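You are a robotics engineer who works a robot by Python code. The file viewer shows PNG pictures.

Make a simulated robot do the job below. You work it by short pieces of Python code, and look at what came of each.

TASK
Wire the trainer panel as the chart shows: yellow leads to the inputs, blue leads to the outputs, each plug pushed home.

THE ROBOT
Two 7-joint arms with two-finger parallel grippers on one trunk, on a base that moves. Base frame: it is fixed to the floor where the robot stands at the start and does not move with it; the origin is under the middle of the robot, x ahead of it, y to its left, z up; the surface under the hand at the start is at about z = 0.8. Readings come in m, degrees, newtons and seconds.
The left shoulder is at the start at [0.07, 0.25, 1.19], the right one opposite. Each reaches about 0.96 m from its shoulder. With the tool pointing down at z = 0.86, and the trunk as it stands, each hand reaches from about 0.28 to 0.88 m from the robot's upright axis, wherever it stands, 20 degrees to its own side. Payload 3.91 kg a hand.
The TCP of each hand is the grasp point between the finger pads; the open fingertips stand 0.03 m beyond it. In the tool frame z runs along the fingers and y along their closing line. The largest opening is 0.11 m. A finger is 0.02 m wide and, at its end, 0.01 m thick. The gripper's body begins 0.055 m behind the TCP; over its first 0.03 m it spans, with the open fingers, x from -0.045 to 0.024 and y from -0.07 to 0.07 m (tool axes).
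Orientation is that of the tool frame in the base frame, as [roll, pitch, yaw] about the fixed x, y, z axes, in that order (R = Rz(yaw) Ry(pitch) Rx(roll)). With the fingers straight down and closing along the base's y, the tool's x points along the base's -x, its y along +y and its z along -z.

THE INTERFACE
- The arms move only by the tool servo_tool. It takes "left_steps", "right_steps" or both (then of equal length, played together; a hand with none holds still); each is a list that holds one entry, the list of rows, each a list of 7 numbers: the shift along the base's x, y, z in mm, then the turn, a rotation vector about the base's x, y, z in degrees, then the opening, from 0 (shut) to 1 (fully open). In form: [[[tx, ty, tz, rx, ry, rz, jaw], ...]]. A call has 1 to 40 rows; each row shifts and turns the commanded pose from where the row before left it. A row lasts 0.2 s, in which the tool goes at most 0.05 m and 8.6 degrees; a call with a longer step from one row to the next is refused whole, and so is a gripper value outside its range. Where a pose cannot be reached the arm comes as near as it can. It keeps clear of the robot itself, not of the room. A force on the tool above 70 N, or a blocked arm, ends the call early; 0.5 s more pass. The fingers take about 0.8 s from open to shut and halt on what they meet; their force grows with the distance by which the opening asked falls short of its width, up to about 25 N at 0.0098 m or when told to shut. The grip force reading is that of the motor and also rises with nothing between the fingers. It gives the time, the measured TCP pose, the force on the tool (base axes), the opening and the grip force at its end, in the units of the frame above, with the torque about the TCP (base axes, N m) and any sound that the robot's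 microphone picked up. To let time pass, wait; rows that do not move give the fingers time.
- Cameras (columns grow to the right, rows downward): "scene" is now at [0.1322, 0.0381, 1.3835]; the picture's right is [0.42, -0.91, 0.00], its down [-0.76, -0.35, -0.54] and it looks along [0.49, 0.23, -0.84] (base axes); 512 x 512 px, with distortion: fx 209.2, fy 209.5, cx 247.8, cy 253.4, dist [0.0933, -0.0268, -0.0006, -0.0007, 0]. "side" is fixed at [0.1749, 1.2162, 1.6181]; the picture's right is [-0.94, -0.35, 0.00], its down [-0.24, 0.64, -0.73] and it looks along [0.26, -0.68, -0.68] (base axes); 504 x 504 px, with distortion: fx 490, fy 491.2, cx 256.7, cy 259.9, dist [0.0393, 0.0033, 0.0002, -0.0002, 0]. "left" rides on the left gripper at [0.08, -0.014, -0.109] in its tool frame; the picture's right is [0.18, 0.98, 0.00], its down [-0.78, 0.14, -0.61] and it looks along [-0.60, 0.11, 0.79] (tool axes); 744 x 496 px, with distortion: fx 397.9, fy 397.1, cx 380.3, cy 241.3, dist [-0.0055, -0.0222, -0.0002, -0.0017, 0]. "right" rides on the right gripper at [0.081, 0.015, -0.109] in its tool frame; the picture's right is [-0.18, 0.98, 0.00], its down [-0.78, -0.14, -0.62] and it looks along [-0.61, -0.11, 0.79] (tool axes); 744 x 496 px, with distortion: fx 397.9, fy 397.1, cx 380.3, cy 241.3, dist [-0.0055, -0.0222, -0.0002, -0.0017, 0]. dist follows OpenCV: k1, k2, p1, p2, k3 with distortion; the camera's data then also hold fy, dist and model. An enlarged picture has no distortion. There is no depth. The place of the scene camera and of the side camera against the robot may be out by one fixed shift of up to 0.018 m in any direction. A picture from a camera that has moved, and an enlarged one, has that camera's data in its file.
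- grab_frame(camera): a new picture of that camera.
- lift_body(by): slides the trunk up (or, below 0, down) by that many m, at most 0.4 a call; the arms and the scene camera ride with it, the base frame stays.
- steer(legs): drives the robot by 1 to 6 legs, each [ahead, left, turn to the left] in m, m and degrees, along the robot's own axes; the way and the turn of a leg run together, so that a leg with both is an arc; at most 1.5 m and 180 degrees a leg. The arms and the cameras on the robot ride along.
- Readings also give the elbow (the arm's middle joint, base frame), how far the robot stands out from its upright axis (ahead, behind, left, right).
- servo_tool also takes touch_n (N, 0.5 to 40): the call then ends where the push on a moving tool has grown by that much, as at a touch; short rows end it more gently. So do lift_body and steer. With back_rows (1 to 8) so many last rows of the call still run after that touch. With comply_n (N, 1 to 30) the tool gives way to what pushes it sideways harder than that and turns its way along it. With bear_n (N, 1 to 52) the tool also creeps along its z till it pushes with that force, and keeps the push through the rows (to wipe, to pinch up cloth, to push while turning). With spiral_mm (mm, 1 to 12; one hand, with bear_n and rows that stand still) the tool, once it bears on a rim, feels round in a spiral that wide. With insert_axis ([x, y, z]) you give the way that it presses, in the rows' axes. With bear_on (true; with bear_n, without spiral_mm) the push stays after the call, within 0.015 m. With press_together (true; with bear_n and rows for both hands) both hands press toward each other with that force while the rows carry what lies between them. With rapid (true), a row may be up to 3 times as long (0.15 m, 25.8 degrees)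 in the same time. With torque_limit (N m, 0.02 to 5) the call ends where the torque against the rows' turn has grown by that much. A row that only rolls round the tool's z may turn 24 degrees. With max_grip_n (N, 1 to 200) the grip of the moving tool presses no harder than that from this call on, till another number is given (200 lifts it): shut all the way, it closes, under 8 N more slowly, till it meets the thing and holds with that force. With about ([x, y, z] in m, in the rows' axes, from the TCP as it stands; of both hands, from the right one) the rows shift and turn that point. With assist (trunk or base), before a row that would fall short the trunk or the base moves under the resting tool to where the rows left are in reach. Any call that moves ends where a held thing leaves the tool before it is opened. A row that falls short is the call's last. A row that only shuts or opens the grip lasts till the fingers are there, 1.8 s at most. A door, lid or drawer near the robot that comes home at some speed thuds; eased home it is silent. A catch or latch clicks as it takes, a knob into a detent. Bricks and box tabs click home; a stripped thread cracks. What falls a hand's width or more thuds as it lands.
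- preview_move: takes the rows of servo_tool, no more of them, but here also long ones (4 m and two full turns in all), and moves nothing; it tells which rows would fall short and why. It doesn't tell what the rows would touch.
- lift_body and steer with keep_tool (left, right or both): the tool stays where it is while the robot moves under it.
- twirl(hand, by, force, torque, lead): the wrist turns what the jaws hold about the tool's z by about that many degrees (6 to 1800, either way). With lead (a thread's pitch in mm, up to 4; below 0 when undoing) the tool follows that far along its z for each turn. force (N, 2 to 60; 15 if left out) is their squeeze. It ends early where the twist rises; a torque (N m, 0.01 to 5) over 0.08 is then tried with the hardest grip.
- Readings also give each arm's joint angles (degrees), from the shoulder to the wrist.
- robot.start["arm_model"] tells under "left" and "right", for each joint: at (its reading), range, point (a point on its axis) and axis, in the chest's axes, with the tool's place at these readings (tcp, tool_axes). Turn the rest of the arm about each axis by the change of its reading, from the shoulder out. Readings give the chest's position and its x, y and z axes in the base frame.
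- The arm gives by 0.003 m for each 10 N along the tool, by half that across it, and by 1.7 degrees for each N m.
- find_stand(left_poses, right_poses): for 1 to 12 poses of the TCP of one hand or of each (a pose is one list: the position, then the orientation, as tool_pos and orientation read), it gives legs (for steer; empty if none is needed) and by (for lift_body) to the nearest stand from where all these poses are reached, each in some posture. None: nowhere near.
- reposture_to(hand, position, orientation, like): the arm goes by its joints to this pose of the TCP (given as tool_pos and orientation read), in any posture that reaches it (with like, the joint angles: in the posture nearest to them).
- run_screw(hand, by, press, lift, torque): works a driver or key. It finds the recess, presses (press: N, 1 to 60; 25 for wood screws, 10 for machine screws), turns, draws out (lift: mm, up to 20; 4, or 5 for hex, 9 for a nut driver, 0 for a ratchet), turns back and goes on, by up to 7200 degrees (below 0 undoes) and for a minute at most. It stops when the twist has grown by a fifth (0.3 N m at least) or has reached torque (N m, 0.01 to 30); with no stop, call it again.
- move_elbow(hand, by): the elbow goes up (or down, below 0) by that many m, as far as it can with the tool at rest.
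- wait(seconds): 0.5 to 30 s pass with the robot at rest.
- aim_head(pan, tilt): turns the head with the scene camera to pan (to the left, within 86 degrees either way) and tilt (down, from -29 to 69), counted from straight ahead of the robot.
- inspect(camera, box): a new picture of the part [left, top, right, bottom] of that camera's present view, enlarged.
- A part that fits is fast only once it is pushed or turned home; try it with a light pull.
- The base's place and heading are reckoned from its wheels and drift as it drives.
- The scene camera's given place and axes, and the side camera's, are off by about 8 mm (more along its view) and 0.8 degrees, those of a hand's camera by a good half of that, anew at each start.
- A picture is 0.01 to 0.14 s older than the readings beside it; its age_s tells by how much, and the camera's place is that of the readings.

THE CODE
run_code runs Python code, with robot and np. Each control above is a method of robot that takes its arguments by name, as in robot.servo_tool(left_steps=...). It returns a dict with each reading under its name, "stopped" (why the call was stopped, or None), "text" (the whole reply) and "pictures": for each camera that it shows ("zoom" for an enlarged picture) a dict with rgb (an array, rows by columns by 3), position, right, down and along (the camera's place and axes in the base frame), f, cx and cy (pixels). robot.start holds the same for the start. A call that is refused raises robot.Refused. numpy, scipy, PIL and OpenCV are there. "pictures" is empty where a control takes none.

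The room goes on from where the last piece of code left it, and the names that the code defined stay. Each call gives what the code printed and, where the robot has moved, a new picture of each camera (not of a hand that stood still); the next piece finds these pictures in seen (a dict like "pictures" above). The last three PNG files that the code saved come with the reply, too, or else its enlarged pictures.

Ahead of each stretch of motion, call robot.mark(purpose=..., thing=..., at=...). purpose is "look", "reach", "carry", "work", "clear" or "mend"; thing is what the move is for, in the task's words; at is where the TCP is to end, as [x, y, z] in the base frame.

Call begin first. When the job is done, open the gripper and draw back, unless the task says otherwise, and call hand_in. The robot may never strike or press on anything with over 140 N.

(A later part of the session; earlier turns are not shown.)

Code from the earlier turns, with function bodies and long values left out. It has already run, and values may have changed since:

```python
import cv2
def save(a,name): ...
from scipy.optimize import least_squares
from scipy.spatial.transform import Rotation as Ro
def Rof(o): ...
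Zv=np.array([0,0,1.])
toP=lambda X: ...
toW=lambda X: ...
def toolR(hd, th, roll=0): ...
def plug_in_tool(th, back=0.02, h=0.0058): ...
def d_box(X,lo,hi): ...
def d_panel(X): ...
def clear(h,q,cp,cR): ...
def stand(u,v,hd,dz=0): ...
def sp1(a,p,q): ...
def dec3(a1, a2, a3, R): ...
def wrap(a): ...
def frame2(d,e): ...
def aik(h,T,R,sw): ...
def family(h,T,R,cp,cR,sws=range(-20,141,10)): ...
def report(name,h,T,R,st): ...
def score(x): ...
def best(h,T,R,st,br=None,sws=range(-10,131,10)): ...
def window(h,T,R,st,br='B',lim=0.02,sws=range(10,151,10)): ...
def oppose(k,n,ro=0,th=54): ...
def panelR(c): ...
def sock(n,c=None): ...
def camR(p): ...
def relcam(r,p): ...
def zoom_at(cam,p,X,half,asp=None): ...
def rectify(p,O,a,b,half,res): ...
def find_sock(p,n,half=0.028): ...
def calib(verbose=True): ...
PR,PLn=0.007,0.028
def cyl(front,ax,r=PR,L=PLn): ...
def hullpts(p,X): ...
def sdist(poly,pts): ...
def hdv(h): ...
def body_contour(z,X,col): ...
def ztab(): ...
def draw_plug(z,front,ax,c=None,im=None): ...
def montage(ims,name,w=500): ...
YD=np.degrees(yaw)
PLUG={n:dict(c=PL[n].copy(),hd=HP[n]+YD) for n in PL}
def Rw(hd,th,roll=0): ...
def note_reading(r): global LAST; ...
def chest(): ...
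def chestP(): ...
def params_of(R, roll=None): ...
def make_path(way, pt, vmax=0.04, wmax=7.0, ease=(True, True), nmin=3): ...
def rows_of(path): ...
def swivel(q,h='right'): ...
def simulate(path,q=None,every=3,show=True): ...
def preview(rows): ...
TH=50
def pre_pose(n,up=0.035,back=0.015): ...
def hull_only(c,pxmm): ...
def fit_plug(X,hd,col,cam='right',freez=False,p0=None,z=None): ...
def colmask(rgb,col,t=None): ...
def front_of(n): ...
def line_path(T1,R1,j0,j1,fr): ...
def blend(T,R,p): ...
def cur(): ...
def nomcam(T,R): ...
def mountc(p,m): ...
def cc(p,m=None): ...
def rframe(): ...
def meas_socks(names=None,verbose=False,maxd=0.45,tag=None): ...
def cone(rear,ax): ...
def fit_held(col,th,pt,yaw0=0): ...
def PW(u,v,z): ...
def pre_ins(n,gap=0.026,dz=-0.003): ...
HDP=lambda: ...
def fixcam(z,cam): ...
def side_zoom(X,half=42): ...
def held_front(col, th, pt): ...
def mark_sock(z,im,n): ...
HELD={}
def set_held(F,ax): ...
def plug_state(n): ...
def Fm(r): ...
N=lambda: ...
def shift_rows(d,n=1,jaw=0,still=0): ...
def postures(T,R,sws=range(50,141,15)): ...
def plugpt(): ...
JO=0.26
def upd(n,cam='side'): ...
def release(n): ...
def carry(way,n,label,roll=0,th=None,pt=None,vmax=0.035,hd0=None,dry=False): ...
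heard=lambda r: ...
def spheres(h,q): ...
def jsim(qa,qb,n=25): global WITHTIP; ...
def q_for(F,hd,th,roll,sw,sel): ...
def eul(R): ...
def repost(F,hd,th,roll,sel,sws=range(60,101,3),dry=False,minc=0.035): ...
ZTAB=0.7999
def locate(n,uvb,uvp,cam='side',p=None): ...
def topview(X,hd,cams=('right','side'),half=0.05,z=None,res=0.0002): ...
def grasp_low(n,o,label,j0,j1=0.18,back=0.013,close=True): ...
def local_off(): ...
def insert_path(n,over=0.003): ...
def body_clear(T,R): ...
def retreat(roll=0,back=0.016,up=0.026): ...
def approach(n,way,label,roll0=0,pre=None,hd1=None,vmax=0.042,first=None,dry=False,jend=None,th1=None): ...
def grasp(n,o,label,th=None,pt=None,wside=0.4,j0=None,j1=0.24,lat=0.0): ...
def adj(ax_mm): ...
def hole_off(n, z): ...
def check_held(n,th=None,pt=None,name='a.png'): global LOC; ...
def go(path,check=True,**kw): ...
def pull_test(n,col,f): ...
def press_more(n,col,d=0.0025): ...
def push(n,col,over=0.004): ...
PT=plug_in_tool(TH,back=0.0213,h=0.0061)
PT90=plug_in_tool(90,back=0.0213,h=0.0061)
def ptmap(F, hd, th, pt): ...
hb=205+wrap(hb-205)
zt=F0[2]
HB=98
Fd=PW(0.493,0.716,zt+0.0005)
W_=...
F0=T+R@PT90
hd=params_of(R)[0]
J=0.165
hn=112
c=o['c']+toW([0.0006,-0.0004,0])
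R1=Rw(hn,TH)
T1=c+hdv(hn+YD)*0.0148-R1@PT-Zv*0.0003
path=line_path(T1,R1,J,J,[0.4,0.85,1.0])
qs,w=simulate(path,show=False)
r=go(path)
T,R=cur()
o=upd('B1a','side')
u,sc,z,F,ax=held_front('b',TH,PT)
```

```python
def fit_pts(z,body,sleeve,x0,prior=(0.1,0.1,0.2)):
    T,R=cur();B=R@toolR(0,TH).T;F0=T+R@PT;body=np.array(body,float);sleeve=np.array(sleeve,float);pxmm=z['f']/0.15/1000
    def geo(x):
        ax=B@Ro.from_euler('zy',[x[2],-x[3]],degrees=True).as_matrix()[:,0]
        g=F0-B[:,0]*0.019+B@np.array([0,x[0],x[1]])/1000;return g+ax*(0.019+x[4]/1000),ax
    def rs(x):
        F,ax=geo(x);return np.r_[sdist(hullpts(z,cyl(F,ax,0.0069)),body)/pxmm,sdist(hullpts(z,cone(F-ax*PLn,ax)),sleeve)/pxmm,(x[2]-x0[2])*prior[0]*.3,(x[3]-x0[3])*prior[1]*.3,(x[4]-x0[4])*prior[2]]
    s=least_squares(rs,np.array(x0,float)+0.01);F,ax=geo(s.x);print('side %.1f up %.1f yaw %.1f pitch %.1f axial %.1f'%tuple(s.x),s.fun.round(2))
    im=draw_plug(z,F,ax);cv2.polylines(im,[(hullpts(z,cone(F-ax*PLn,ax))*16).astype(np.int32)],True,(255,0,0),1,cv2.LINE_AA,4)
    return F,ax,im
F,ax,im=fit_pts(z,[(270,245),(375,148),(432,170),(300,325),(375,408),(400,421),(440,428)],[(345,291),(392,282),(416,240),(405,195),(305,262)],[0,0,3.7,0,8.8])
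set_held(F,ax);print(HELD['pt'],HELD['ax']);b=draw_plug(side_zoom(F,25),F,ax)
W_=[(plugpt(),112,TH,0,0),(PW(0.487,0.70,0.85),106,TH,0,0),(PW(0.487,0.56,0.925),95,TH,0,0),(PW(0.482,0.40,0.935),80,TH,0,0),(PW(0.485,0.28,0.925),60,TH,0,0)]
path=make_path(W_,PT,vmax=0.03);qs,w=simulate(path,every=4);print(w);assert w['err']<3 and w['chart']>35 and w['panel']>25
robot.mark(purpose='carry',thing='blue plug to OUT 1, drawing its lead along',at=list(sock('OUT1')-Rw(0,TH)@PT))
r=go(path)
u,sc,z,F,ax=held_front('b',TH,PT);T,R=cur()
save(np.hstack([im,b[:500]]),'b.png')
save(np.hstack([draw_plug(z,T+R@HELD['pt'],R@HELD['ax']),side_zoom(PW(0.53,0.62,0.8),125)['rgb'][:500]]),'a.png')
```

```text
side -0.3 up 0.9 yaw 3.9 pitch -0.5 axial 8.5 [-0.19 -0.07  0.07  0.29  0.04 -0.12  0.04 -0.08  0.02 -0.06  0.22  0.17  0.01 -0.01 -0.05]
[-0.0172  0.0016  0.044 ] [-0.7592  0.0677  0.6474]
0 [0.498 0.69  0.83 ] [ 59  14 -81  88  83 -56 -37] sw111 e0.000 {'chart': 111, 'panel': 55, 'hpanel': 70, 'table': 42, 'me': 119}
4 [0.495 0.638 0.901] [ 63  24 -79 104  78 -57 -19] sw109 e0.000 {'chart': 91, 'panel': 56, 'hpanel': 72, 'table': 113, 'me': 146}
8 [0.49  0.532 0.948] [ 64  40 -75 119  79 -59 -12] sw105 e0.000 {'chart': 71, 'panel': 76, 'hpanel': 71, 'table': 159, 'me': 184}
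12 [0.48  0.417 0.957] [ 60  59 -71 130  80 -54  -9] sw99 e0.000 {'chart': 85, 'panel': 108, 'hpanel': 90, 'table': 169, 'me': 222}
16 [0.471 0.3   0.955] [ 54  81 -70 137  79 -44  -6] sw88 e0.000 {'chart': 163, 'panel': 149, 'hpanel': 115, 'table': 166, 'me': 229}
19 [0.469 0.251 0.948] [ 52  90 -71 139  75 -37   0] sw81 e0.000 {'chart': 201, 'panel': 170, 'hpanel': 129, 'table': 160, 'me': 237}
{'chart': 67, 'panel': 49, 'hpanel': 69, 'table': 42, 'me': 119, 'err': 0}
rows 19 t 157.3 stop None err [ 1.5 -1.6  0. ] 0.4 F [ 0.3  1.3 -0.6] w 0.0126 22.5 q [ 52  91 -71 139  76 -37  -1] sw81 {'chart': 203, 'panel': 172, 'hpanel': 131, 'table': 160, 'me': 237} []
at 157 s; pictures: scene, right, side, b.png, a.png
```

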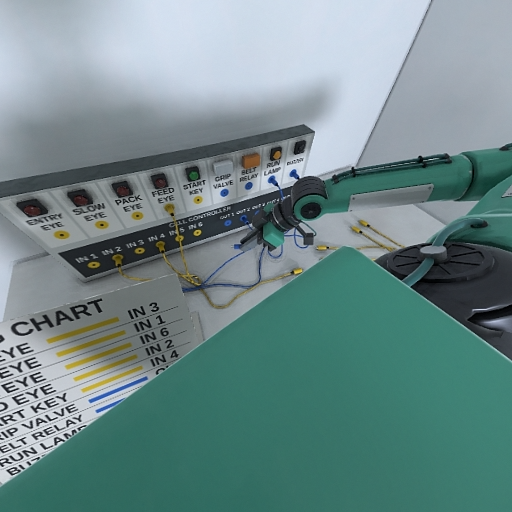

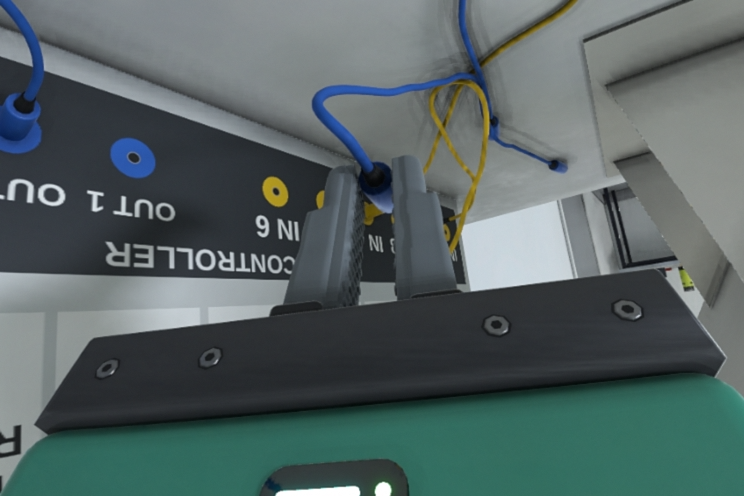

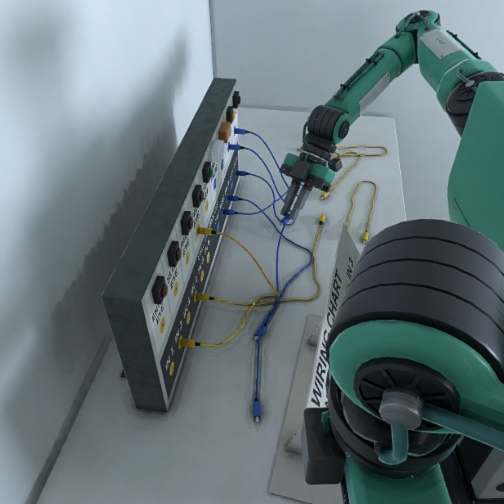

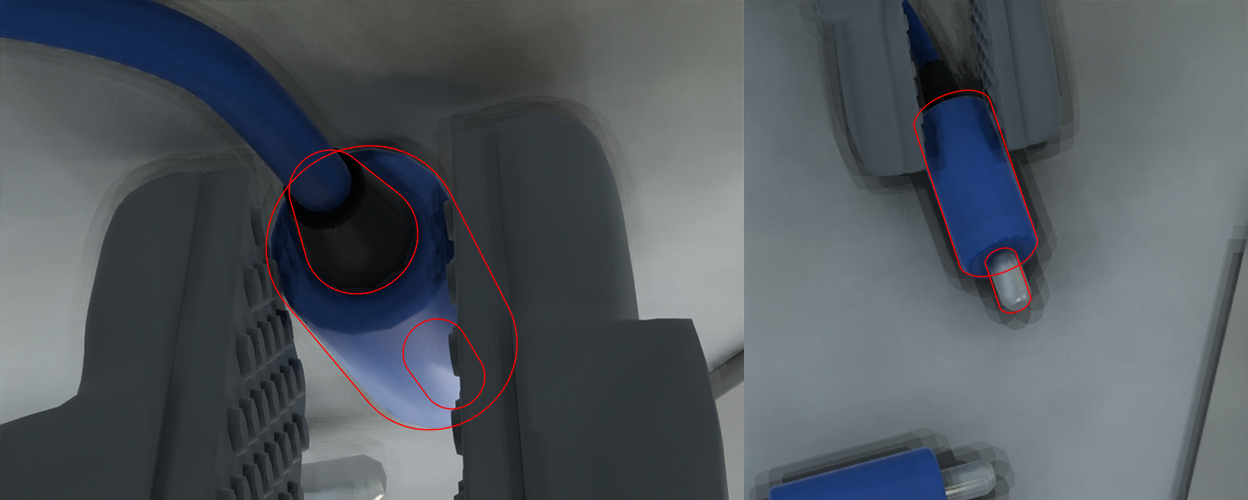

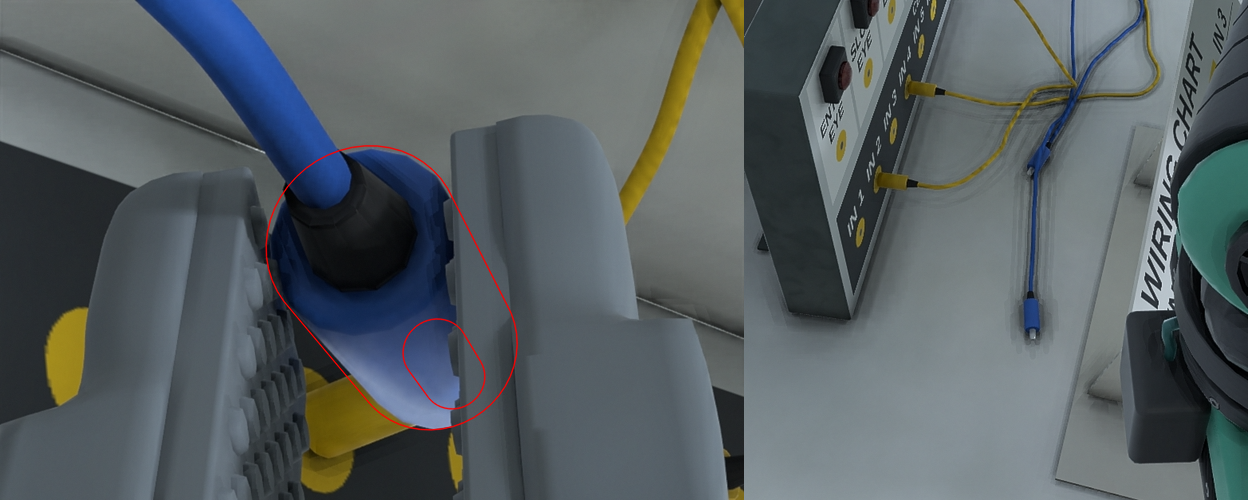

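```python
ptx=HELD['pt'].copy()
W_=[(np.zeros(3),60,TH,0,0),(PW(0.565,0.256,0.895),22,TH,0,0),(sock('OUT1')-N()*0.026-Zv*0.004,HDP()-3.9,TH-0.5,0,0)]
path=make_path(W_,ptx,vmax=0.03);qs,w=simulate(path,show=False);print(w);assert w['err']<3 and w['chart']>35 and w['panel']>25
r=go(path)
new=meas_socks(tag='preOUT1');LOC=np.zeros(3)
if new: calib(False);LOC=local_off();print('local',LOC*1000)
u,sc,z,F,ax=held_front('b',TH,PT);T,R=cur();F=T+R@HELD['pt'];ax=R@HELD['ax'];print(plug_state('OUT1'));print(hole_off('OUT1',z))
s=side_zoom(F,25);save(np.hstack([mark_sock(z,draw_plug(z,F,ax),'OUT1'),mark_sock(s,draw_plug(s,F,ax),'OUT1')[:500]]),'a.png')
```

```text
{'chart': 164, 'panel': 122, 'hpanel': 88, 'table': 88, 'me': 231, 'err': 0}
rows 12 t 160.1 stop None err [-0.3 -0.4  0.4] 0.57 F [-0.8  0.2 -0.8] w 0.0126 22.8 q [ 48  65 -72 129  23 -78  83] sw94 {'chart': 163, 'panel': 125, 'hpanel': 91, 'table': 90, 'me': 232} []
sockets [('IN6', [-0.4, 0.2]), ('OUT4', [-0.7, 0.4])]
local [ 0.     -0.3921  0.2173]
(array([-26.1889,  -0.4514,  -4.0311]), array([ 1.   , -0.004, -0.002]))
(array([ 0.    , -0.0023, -0.0014]), np.float32(0.77774584), np.float32(0.17496766))
at 160 s; pictures: scene, right, side, a.png
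```

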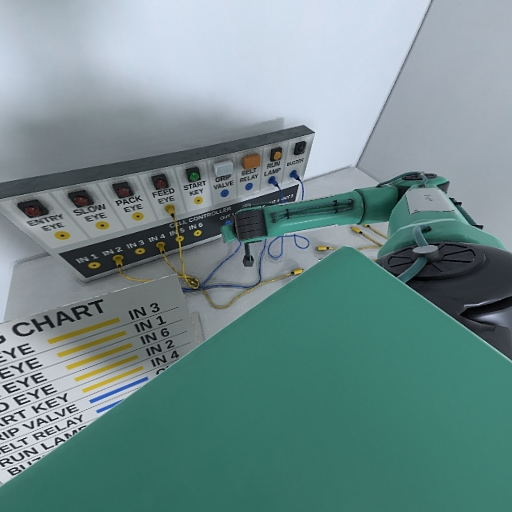

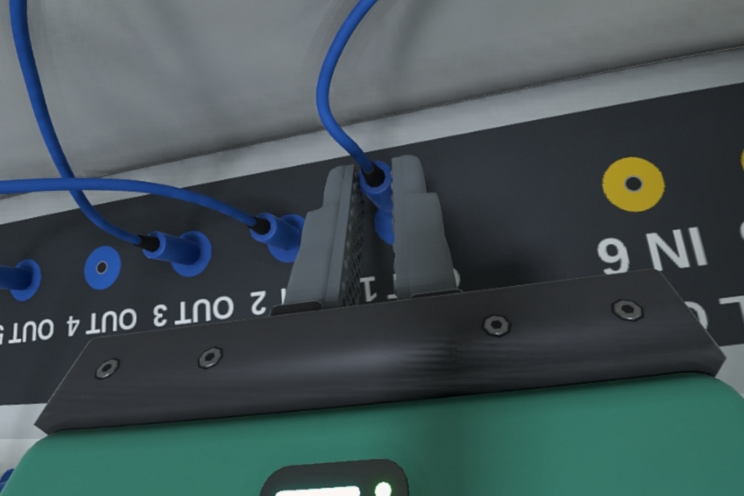

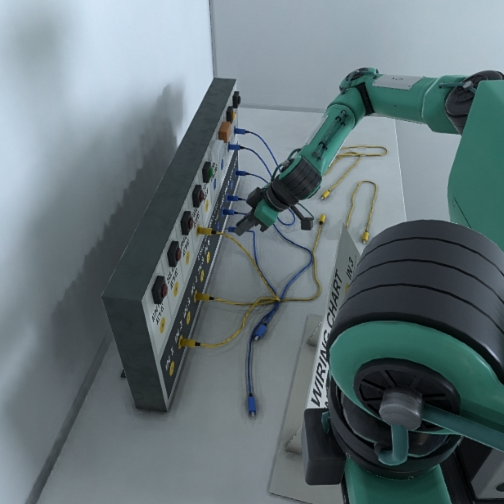

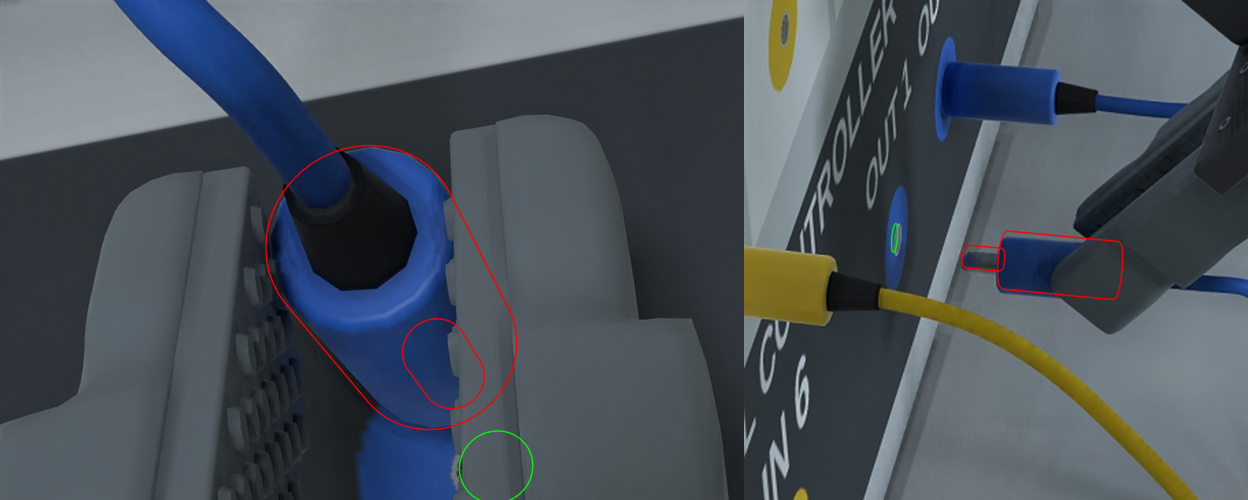

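```python
LOC=LOC+[0,-0.0003,0]
ok=push('OUT1','blue');print(ok)
s1=side_zoom(sock('OUT1'),25)['rgb']
if ok: release('OUT1')
zs=side_zoom(PW(0.52,0.58,0.8),85)
save(np.hstack([s1,zs['rgb']]),'a.png')
```

```text
rows 12 t 163.1 stop None err [-4.9 -0.9 -0.4] 0.47 F [-8.6 -0.1  1. ] w 0.0126 22.4 q [ 49  64 -71 125  26 -76  80] sw95 {'chart': 174, 'panel': 97, 'hpanel': 64, 'table': 95, 'me': 229} ['heard: snap']
pushed [-1.1 -0.6 -0.4] [-8.6 -0.1  1. ]
pull 5.5 mm [ 0.2  0.5 -0.9] [-1.1 -0.4 -0.3] []
pull more [ 3.3  0.1 -0.4] [-1.  -0.3 -0.1] []
True
open 0.0288 166.0 []
at 166 s; pictures: scene, right, side, a.png
```

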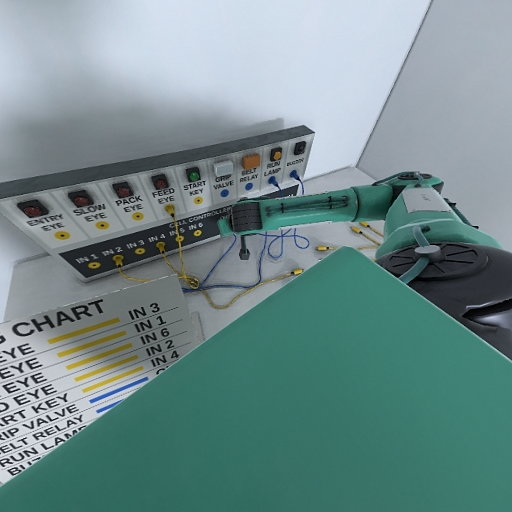

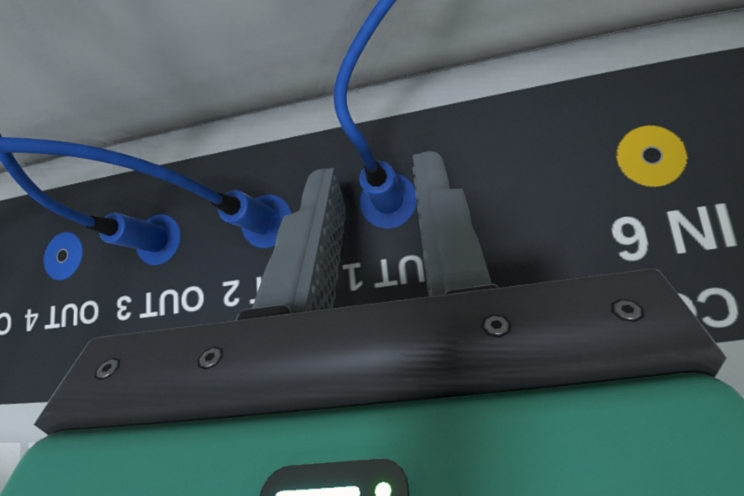

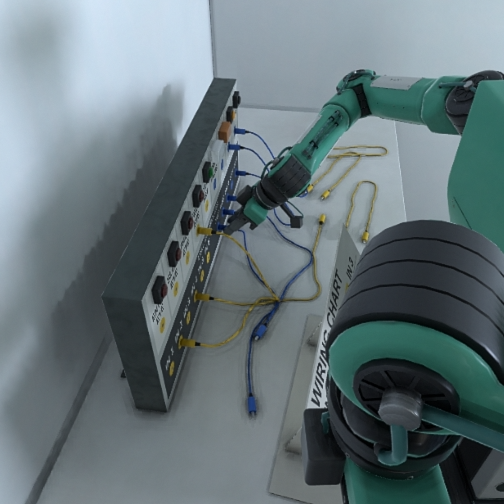

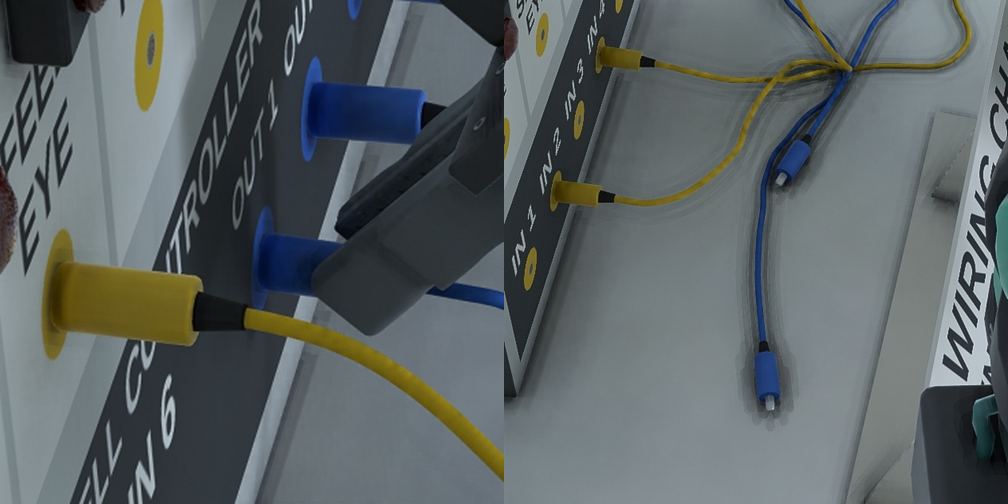

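```python
locate('B1b',(767-504,375),(770-504,404),p=zs);o=upd('B1b');PLUG['B1b']=dict(c=o['c']+toW([0.0006,-0.0004,0]),hd=o['hd'])
approach('B1b',[(0.555,0.30,0.955,30),(0.51,0.46,0.96,75),(0.50,0.61,0.90,98)],'second plug of the blue lead for BELT RELAY - OUT 1')
o=upd('B1b','right');save(o['im'],'a.png')
```

```text
B1b side [0.499  0.6734 0.8069] 103.8 med 0.19 moved [0.1 0.9 0. ] -0.2
{'chart': 66, 'panel': 45, 'hpanel': 62, 'table': 75, 'me': 142, 'err': 0} 22
rows 21 t 170.8 stop None err [-0.8  0.6 -0.5] 0.15 F [-1.2 -0.2  0.5] w 0.0288 0.1 q [ 62  23 -82 100  80 -54 -25] sw107 {'chart': 106, 'panel': 47, 'hpanel': 70, 'table': 77, 'me': 144} []
B1b right [0.4991 0.6743 0.8069] 104.5 med 0.09 moved [-0.5  1.3  0. ] 0.6
at 171 s; pictures: scene, right, side, a.png
```

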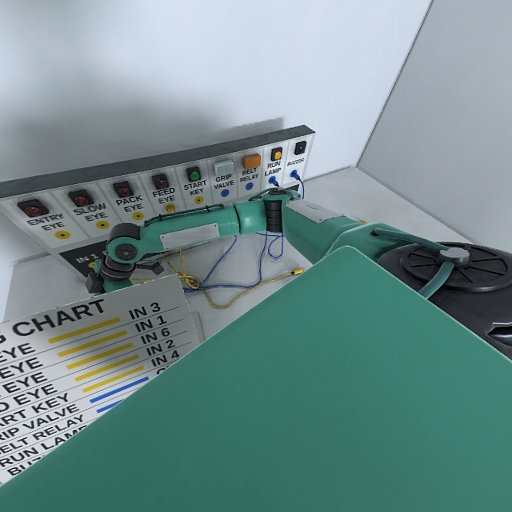

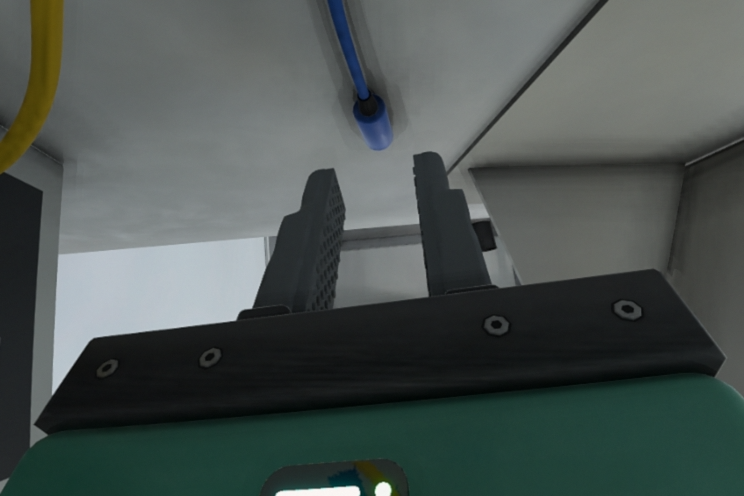

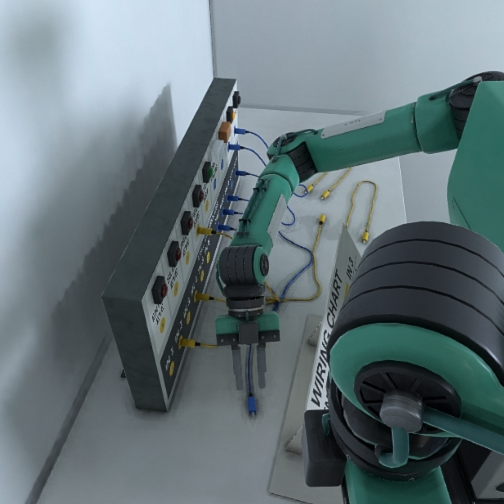

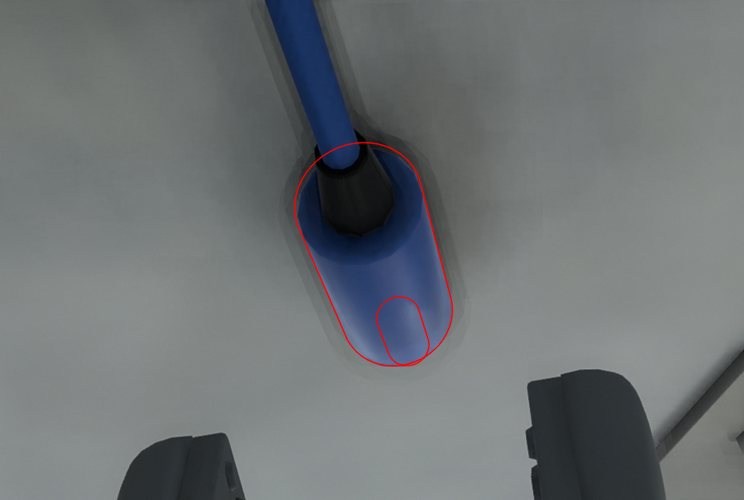

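```python
grasp('B1b',o,'second plug of the blue lead for BELT RELAY - OUT 1')
way=[(0.493,0.67,0.86,101),(0.483,0.56,0.92,95),(0.458,0.41,0.935,85),(0.495,0.265,0.955,52),(0.585,0.175,0.978,10)]
carry(way,'BELT','blue plug to BELT RELAY',vmax=0.035)
check_held('BELT')
save(side_zoom(PW(0.52,0.38,0.85),85)['rgb'],'b.png')
```

```text
rows 7 t 172.6 stop None err [0.3 1.  1.7] 0.21 F [-1.1 -0.4 -0.1] w 0.0125 25.2 q [ 60  21 -83  96  78 -52 -28] sw108 {'chart': 113, 'panel': 62, 'hpanel': 72, 'table': 44, 'me': 135} []
in tool [0.7636 0.3641 0.1766]
front up 0.20 score 34
{'chart': 62, 'panel': 54, 'hpanel': 56, 'table': 42, 'me': 134, 'err': 0} 26
rows 25 t 177.9 stop None err [-0.  -1.3  0. ] 0.38 F [0.5 0.7 0.2] w 0.0125 25.1 q [ 59  83 -64 133  48 -70  66] sw91 {'chart': 254, 'panel': 125, 'hpanel': 58, 'table': 218, 'me': 253} []
sockets [('OUT4', [-0.1, 1.3]), ('GRIP', [-0.2, 1.5])]
local [-0.   -0.15  1.37]
front up 0.15 (at grasp 0.20) score 147
plug (array([-26.2254,  -0.8836,  -3.0421]), array([ 1.    , -0.0021, -0.0014]))
hole [ 0.  -0.1  1.2] 0.81 0.34
at 178 s; pictures: scene, right, side, a.png, b.png
```

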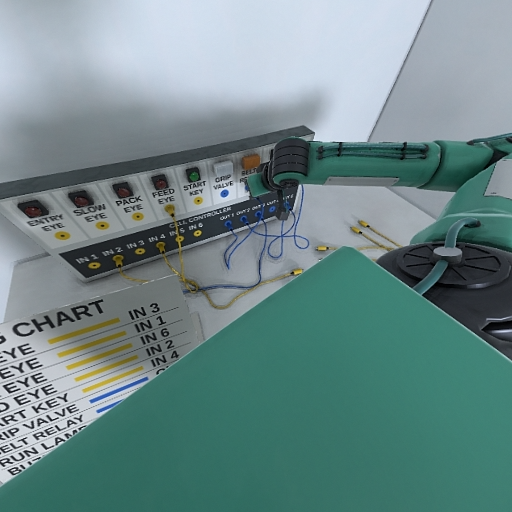

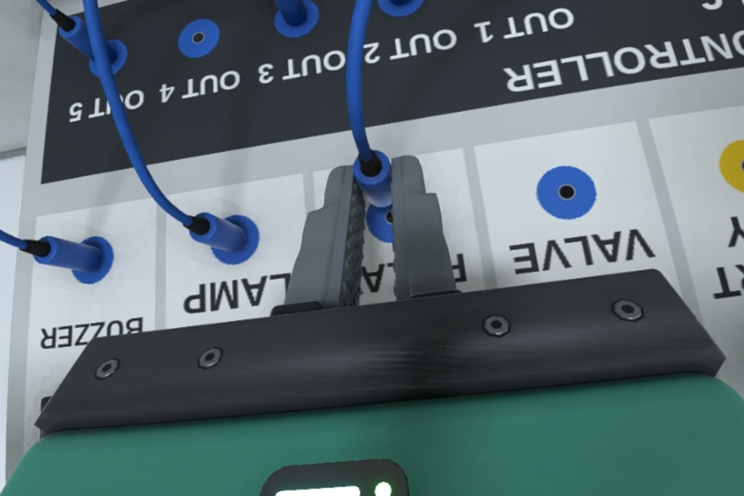

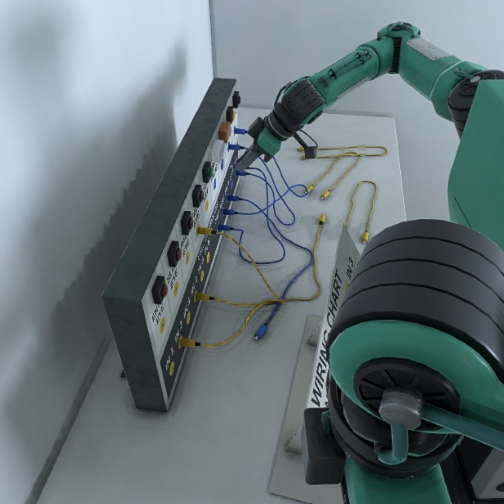

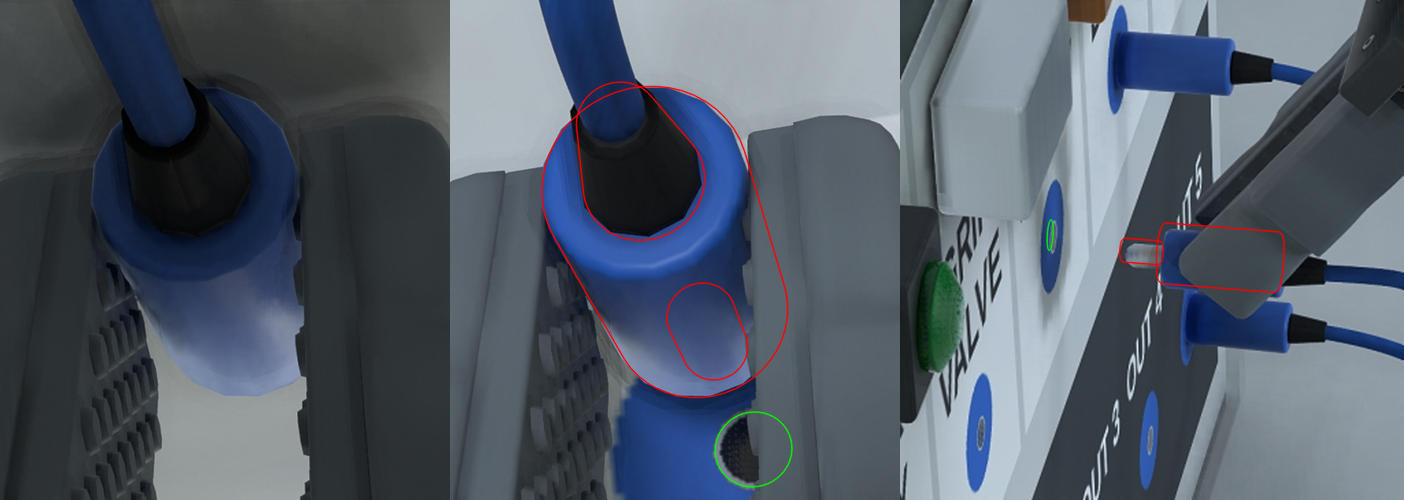

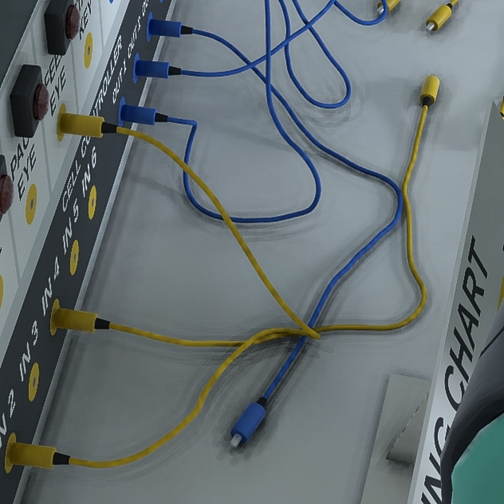

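```python
adj(-0.6)
ok=push('BELT','blue');print(ok)
assert ok
release('BELT')
o=upd('B2b');PLUG['B2b']=dict(c=o['c']+toW([0.0006,-0.0004,0]),hd=o['hd']);s1=side_zoom(sock('BELT'),25)['rgb']
approach('B2b',[(0.56,0.27,1.01,22),(0.505,0.44,0.94,60)],'second plug of the blue lead for GRIP VALVE - OUT 3',first=(retreat(0,0.02,0.026),0,TH,0,JO))
o=upd('B2b','right');save(np.hstack([o['im'],s1[:500]]),'a.png')
```

```text
rows 12 t 181.1 stop None err [-4.5  0.2 -0.2] 0.79 F [-10.6  -0.2  -0.6] w 0.0125 24.9 q [ 65  80 -68 128  50 -70  63] sw92 {'chart': 260, 'panel': 103, 'hpanel': 32, 'table': 224, 'me': 251} ['heard: snap']
pushed [-0.6  1.   0.7] [-10.6  -0.2  -0.6]
pull 6.1 mm [ 2.5 -0.6 -1.1] [-0.7  1.   0.6] []
True
open 0.0285 183.2 []
B2b side [0.5061 0.5038 0.8069] 70.0 med 0.21 moved [-5.  -5.3  0. ] 2.5
{'chart': 65, 'panel': 102, 'hpanel': 31, 'table': 75, 'me': 195, 'err': 0} 16
rows 15 t 186.7 stop None err [-0.7  0.2 -2.7] 0.54 F [-0.5 -0.2  0.2] w 0.0285 0.1 q [ 55  49 -82 125  49 -49  19] sw100 {'chart': 83, 'panel': 129, 'hpanel': 115, 'table': 73, 'me': 200} []
B2b right [0.5072 0.5065 0.8069] 69.6 med 0.05 moved [0.5 3.1 0. ] -0.4
at 187 s; pictures: scene, right, side, a.png
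```

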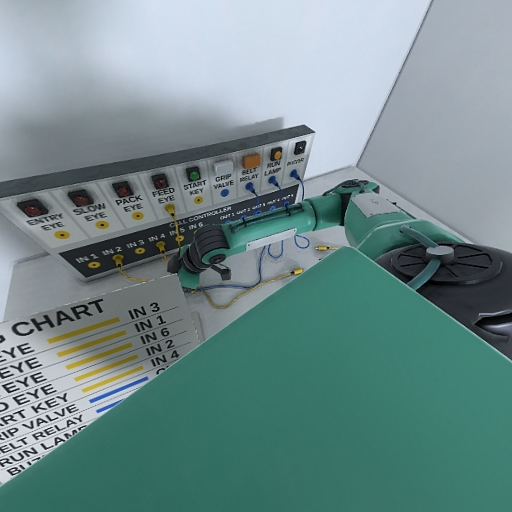

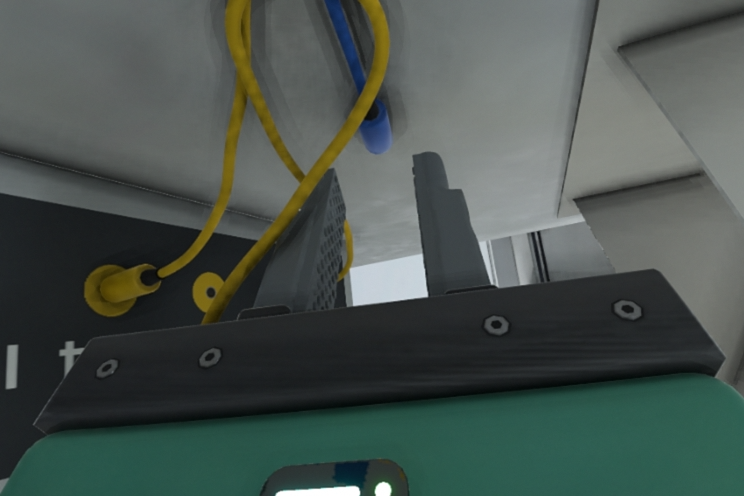

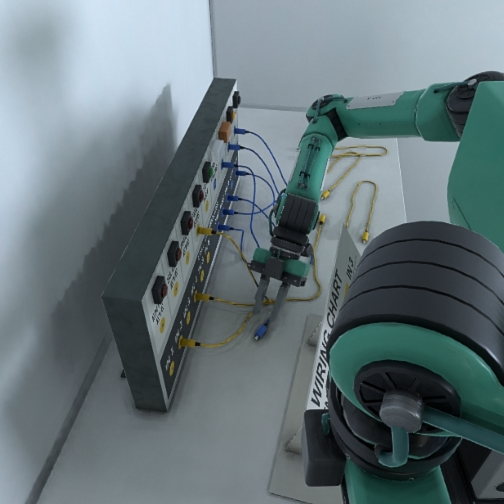

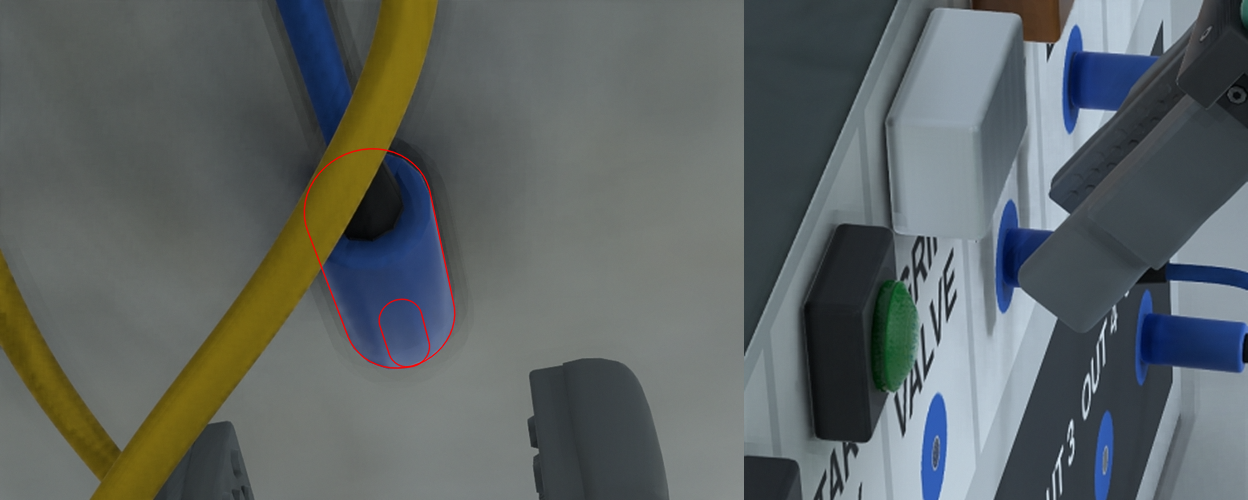

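```python
grasp('B2b',o,'second plug of the blue lead for GRIP VALVE - OUT 3',wside=0.5)
way=[(0.485,0.50,0.85,72),(0.452,0.40,0.885,72),(0.485,0.30,0.945,48),(0.585,0.252,0.978,10)]
carry(way,'GRIP','blue plug to GRIP VALVE',vmax=0.033)
check_held('GRIP')
save(side_zoom(PW(0.5,0.3,0.85),85)['rgb'],'b.png')
```

```text
rows 7 t 188.6 stop None err [-1.4 -1.1 -0. ] 0.25 F [ 0.4  0.7 -0.4] w 0.0126 25.1 q [ 53  46 -83 122  44 -48  21] sw101 {'chart': 87, 'panel': 136, 'hpanel': 112, 'table': 42, 'me': 192} []
in tool [-0.8034 -0.5072  0.1176]
front up 0.80 score 35
{'chart': 74, 'panel': 123, 'hpanel': 56, 'table': 41, 'me': 185, 'err': 13} 20
Traceback (most recent call last):
  File "code80", line 3, in <module>
    carry(way,'GRIP','blue plug to GRIP VALVE',vmax=0.033)
    ~~~~~^^^^^^^^^^^^^^^^^^^^^^^^^^^^^^^^^^^^^^^^^^^^^^^^^
  File "code42", line 19, in carry
    assert w['err']<3 and min(w['chart'],w['panel'],w['me'])>10
           ^^^^^^^^^^^^^^^^^^^^^^^^^^^^^^^^^^^^^^^^^^^^^^^^^^^^
AssertionError
at 189 s; pictures: scene, right, side, 611_zoom.png
```

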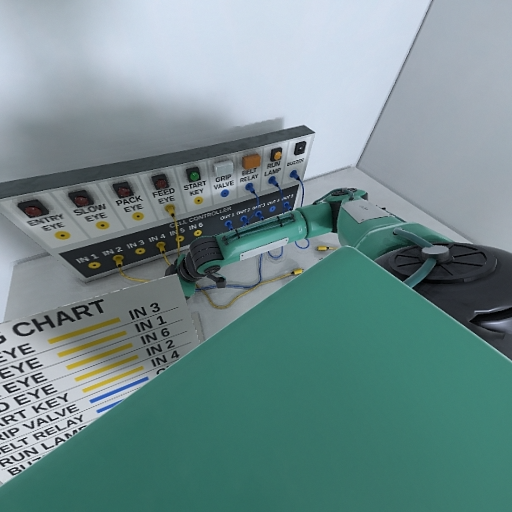

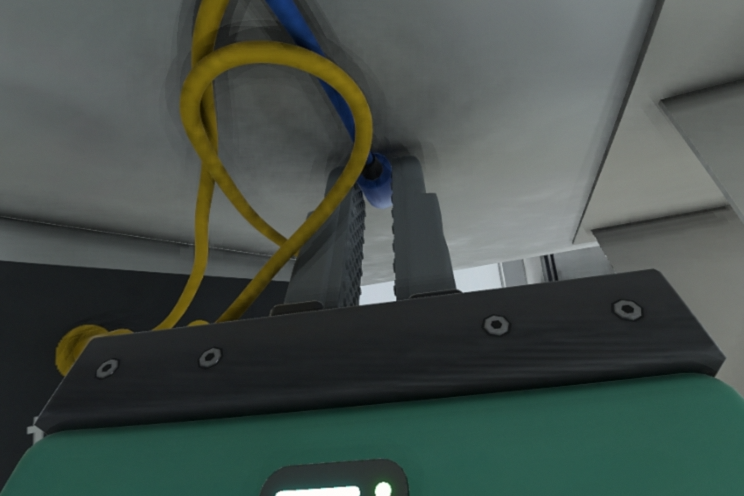

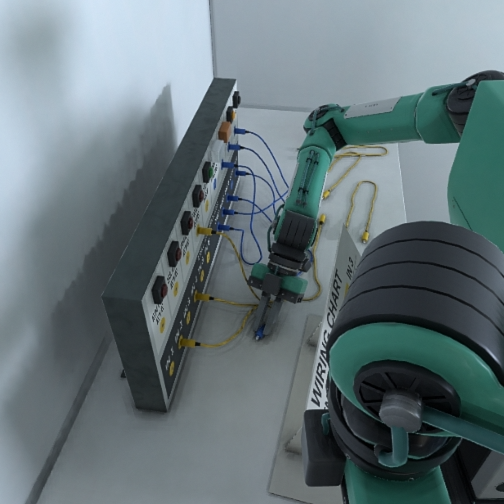

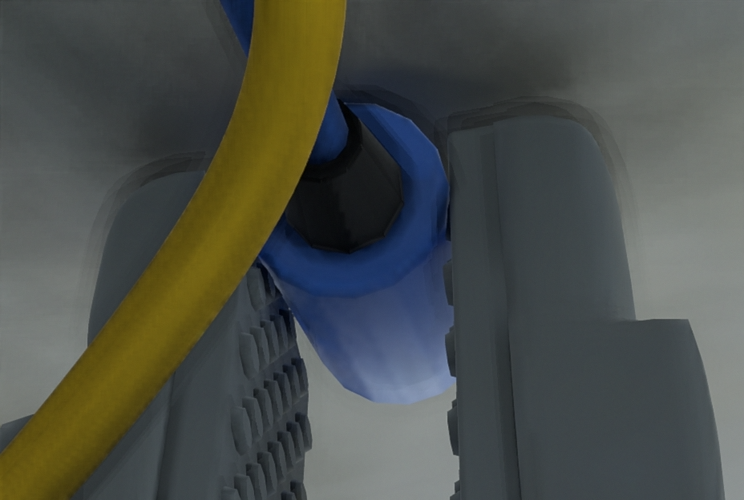

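```python
way=[(0.485,0.505,0.845,74),(0.457,0.415,0.87,80),(0.51,0.315,0.915,58),(0.592,0.258,0.97,14)]
carry(way,'GRIP','blue plug to GRIP VALVE',vmax=0.033)
check_held('GRIP')
save(side_zoom(PW(0.5,0.3,0.85),85)['rgb'],'b.png')
```

```text
{'chart': 74, 'panel': 123, 'hpanel': 56, 'table': 41, 'me': 192, 'err': 0} 20
rows 19 t 193.0 stop None err [ 0.7 -0.6  0.6] 0.37 F [ 1.  -0.4 -0.4] w 0.0126 25.1 q [ 66  69 -71 134  44 -82  75] sw96 {'chart': 174, 'panel': 126, 'hpanel': 57, 'table': 219, 'me': 239} []
sockets [('OUT4', [-0.4, 0.2]), ('START', [-0.3, 0.3])]
local [ 0.   -0.27  0.29]
front up 0.70 (at grasp 0.80) score 135
plug (array([-25.7422,  -0.2944,  -2.0995]), array([ 1.    , -0.0019, -0.0013]))
hole [ 0.   -0.55  0.15] 0.79 0.34
at 193 s; pictures: scene, right, side, a.png, b.png
```

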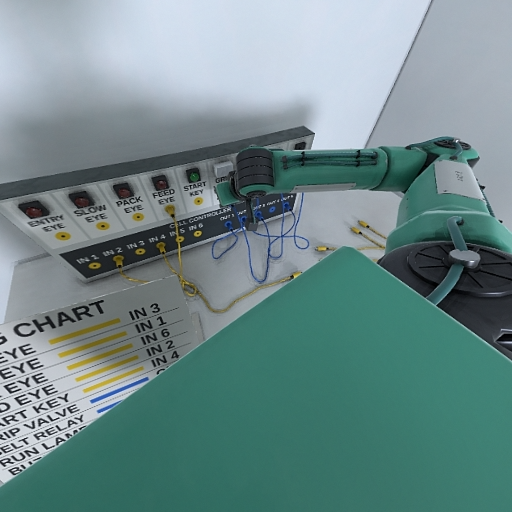

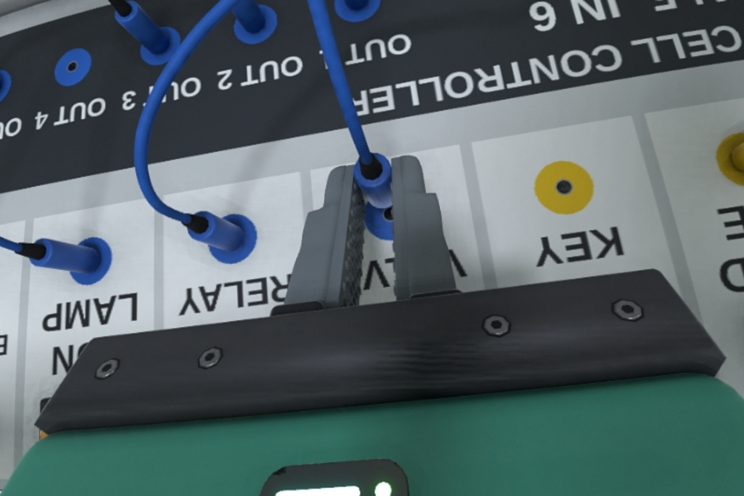

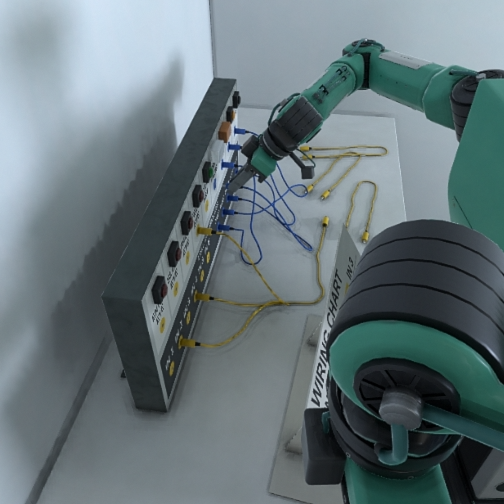

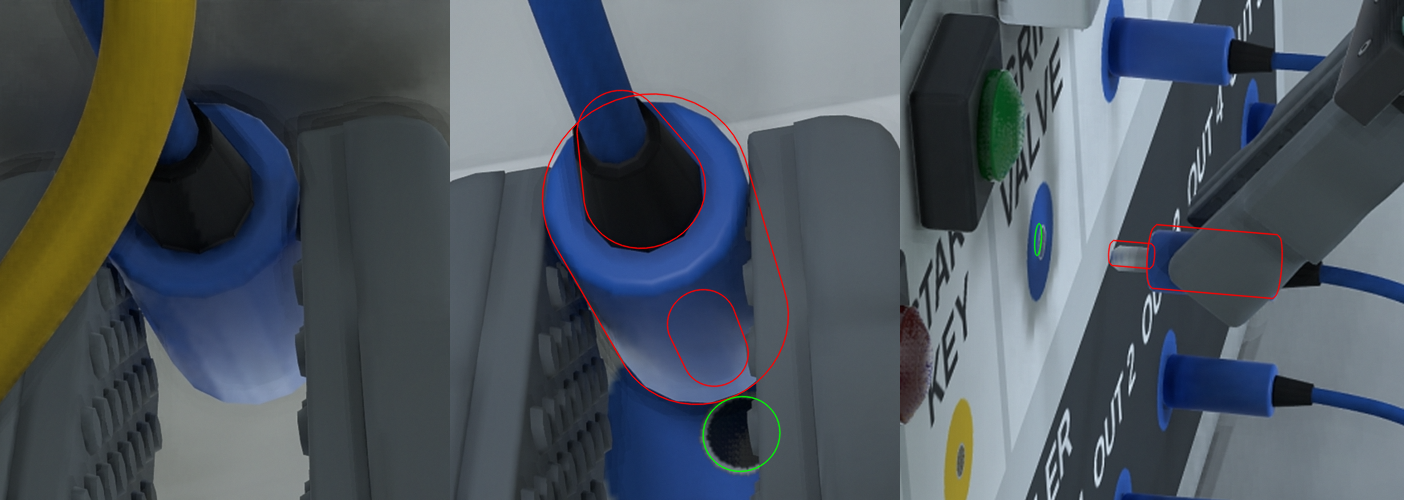

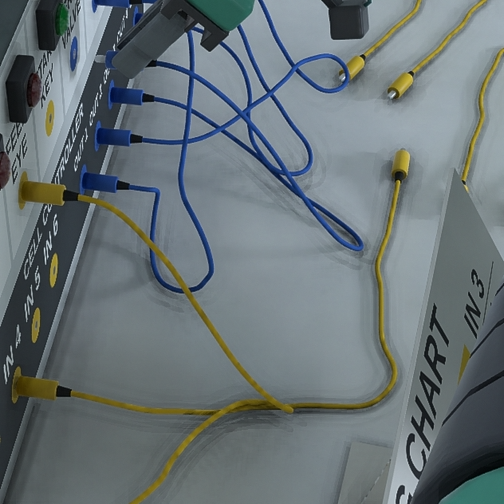

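```python
ok=push('GRIP','blue')
print(ok)
```

```text
rows 12 t 195.6 stop None err [-4.1 -0.5  0.2] 0.87 F [-11.6  -4.3  -0.2] w 0.0126 25.0 q [ 70  67 -72 129  46 -81  72] sw96 {'chart': 183, 'panel': 104, 'hpanel': 33, 'table': 223, 'me': 236} ['heard: snap']
pushed [-0.4 -0.2 -0.1] [-11.6  -4.3  -0.2]
pull 6.5 mm [ 1.4 -1.8  1.6] [-0.3  0.6  0.1] []
pull more [ 5.3 -1.5  1.9] [-0.3  0.4  0.1] []
True
at 198 s; pictures: scene, right, side
```

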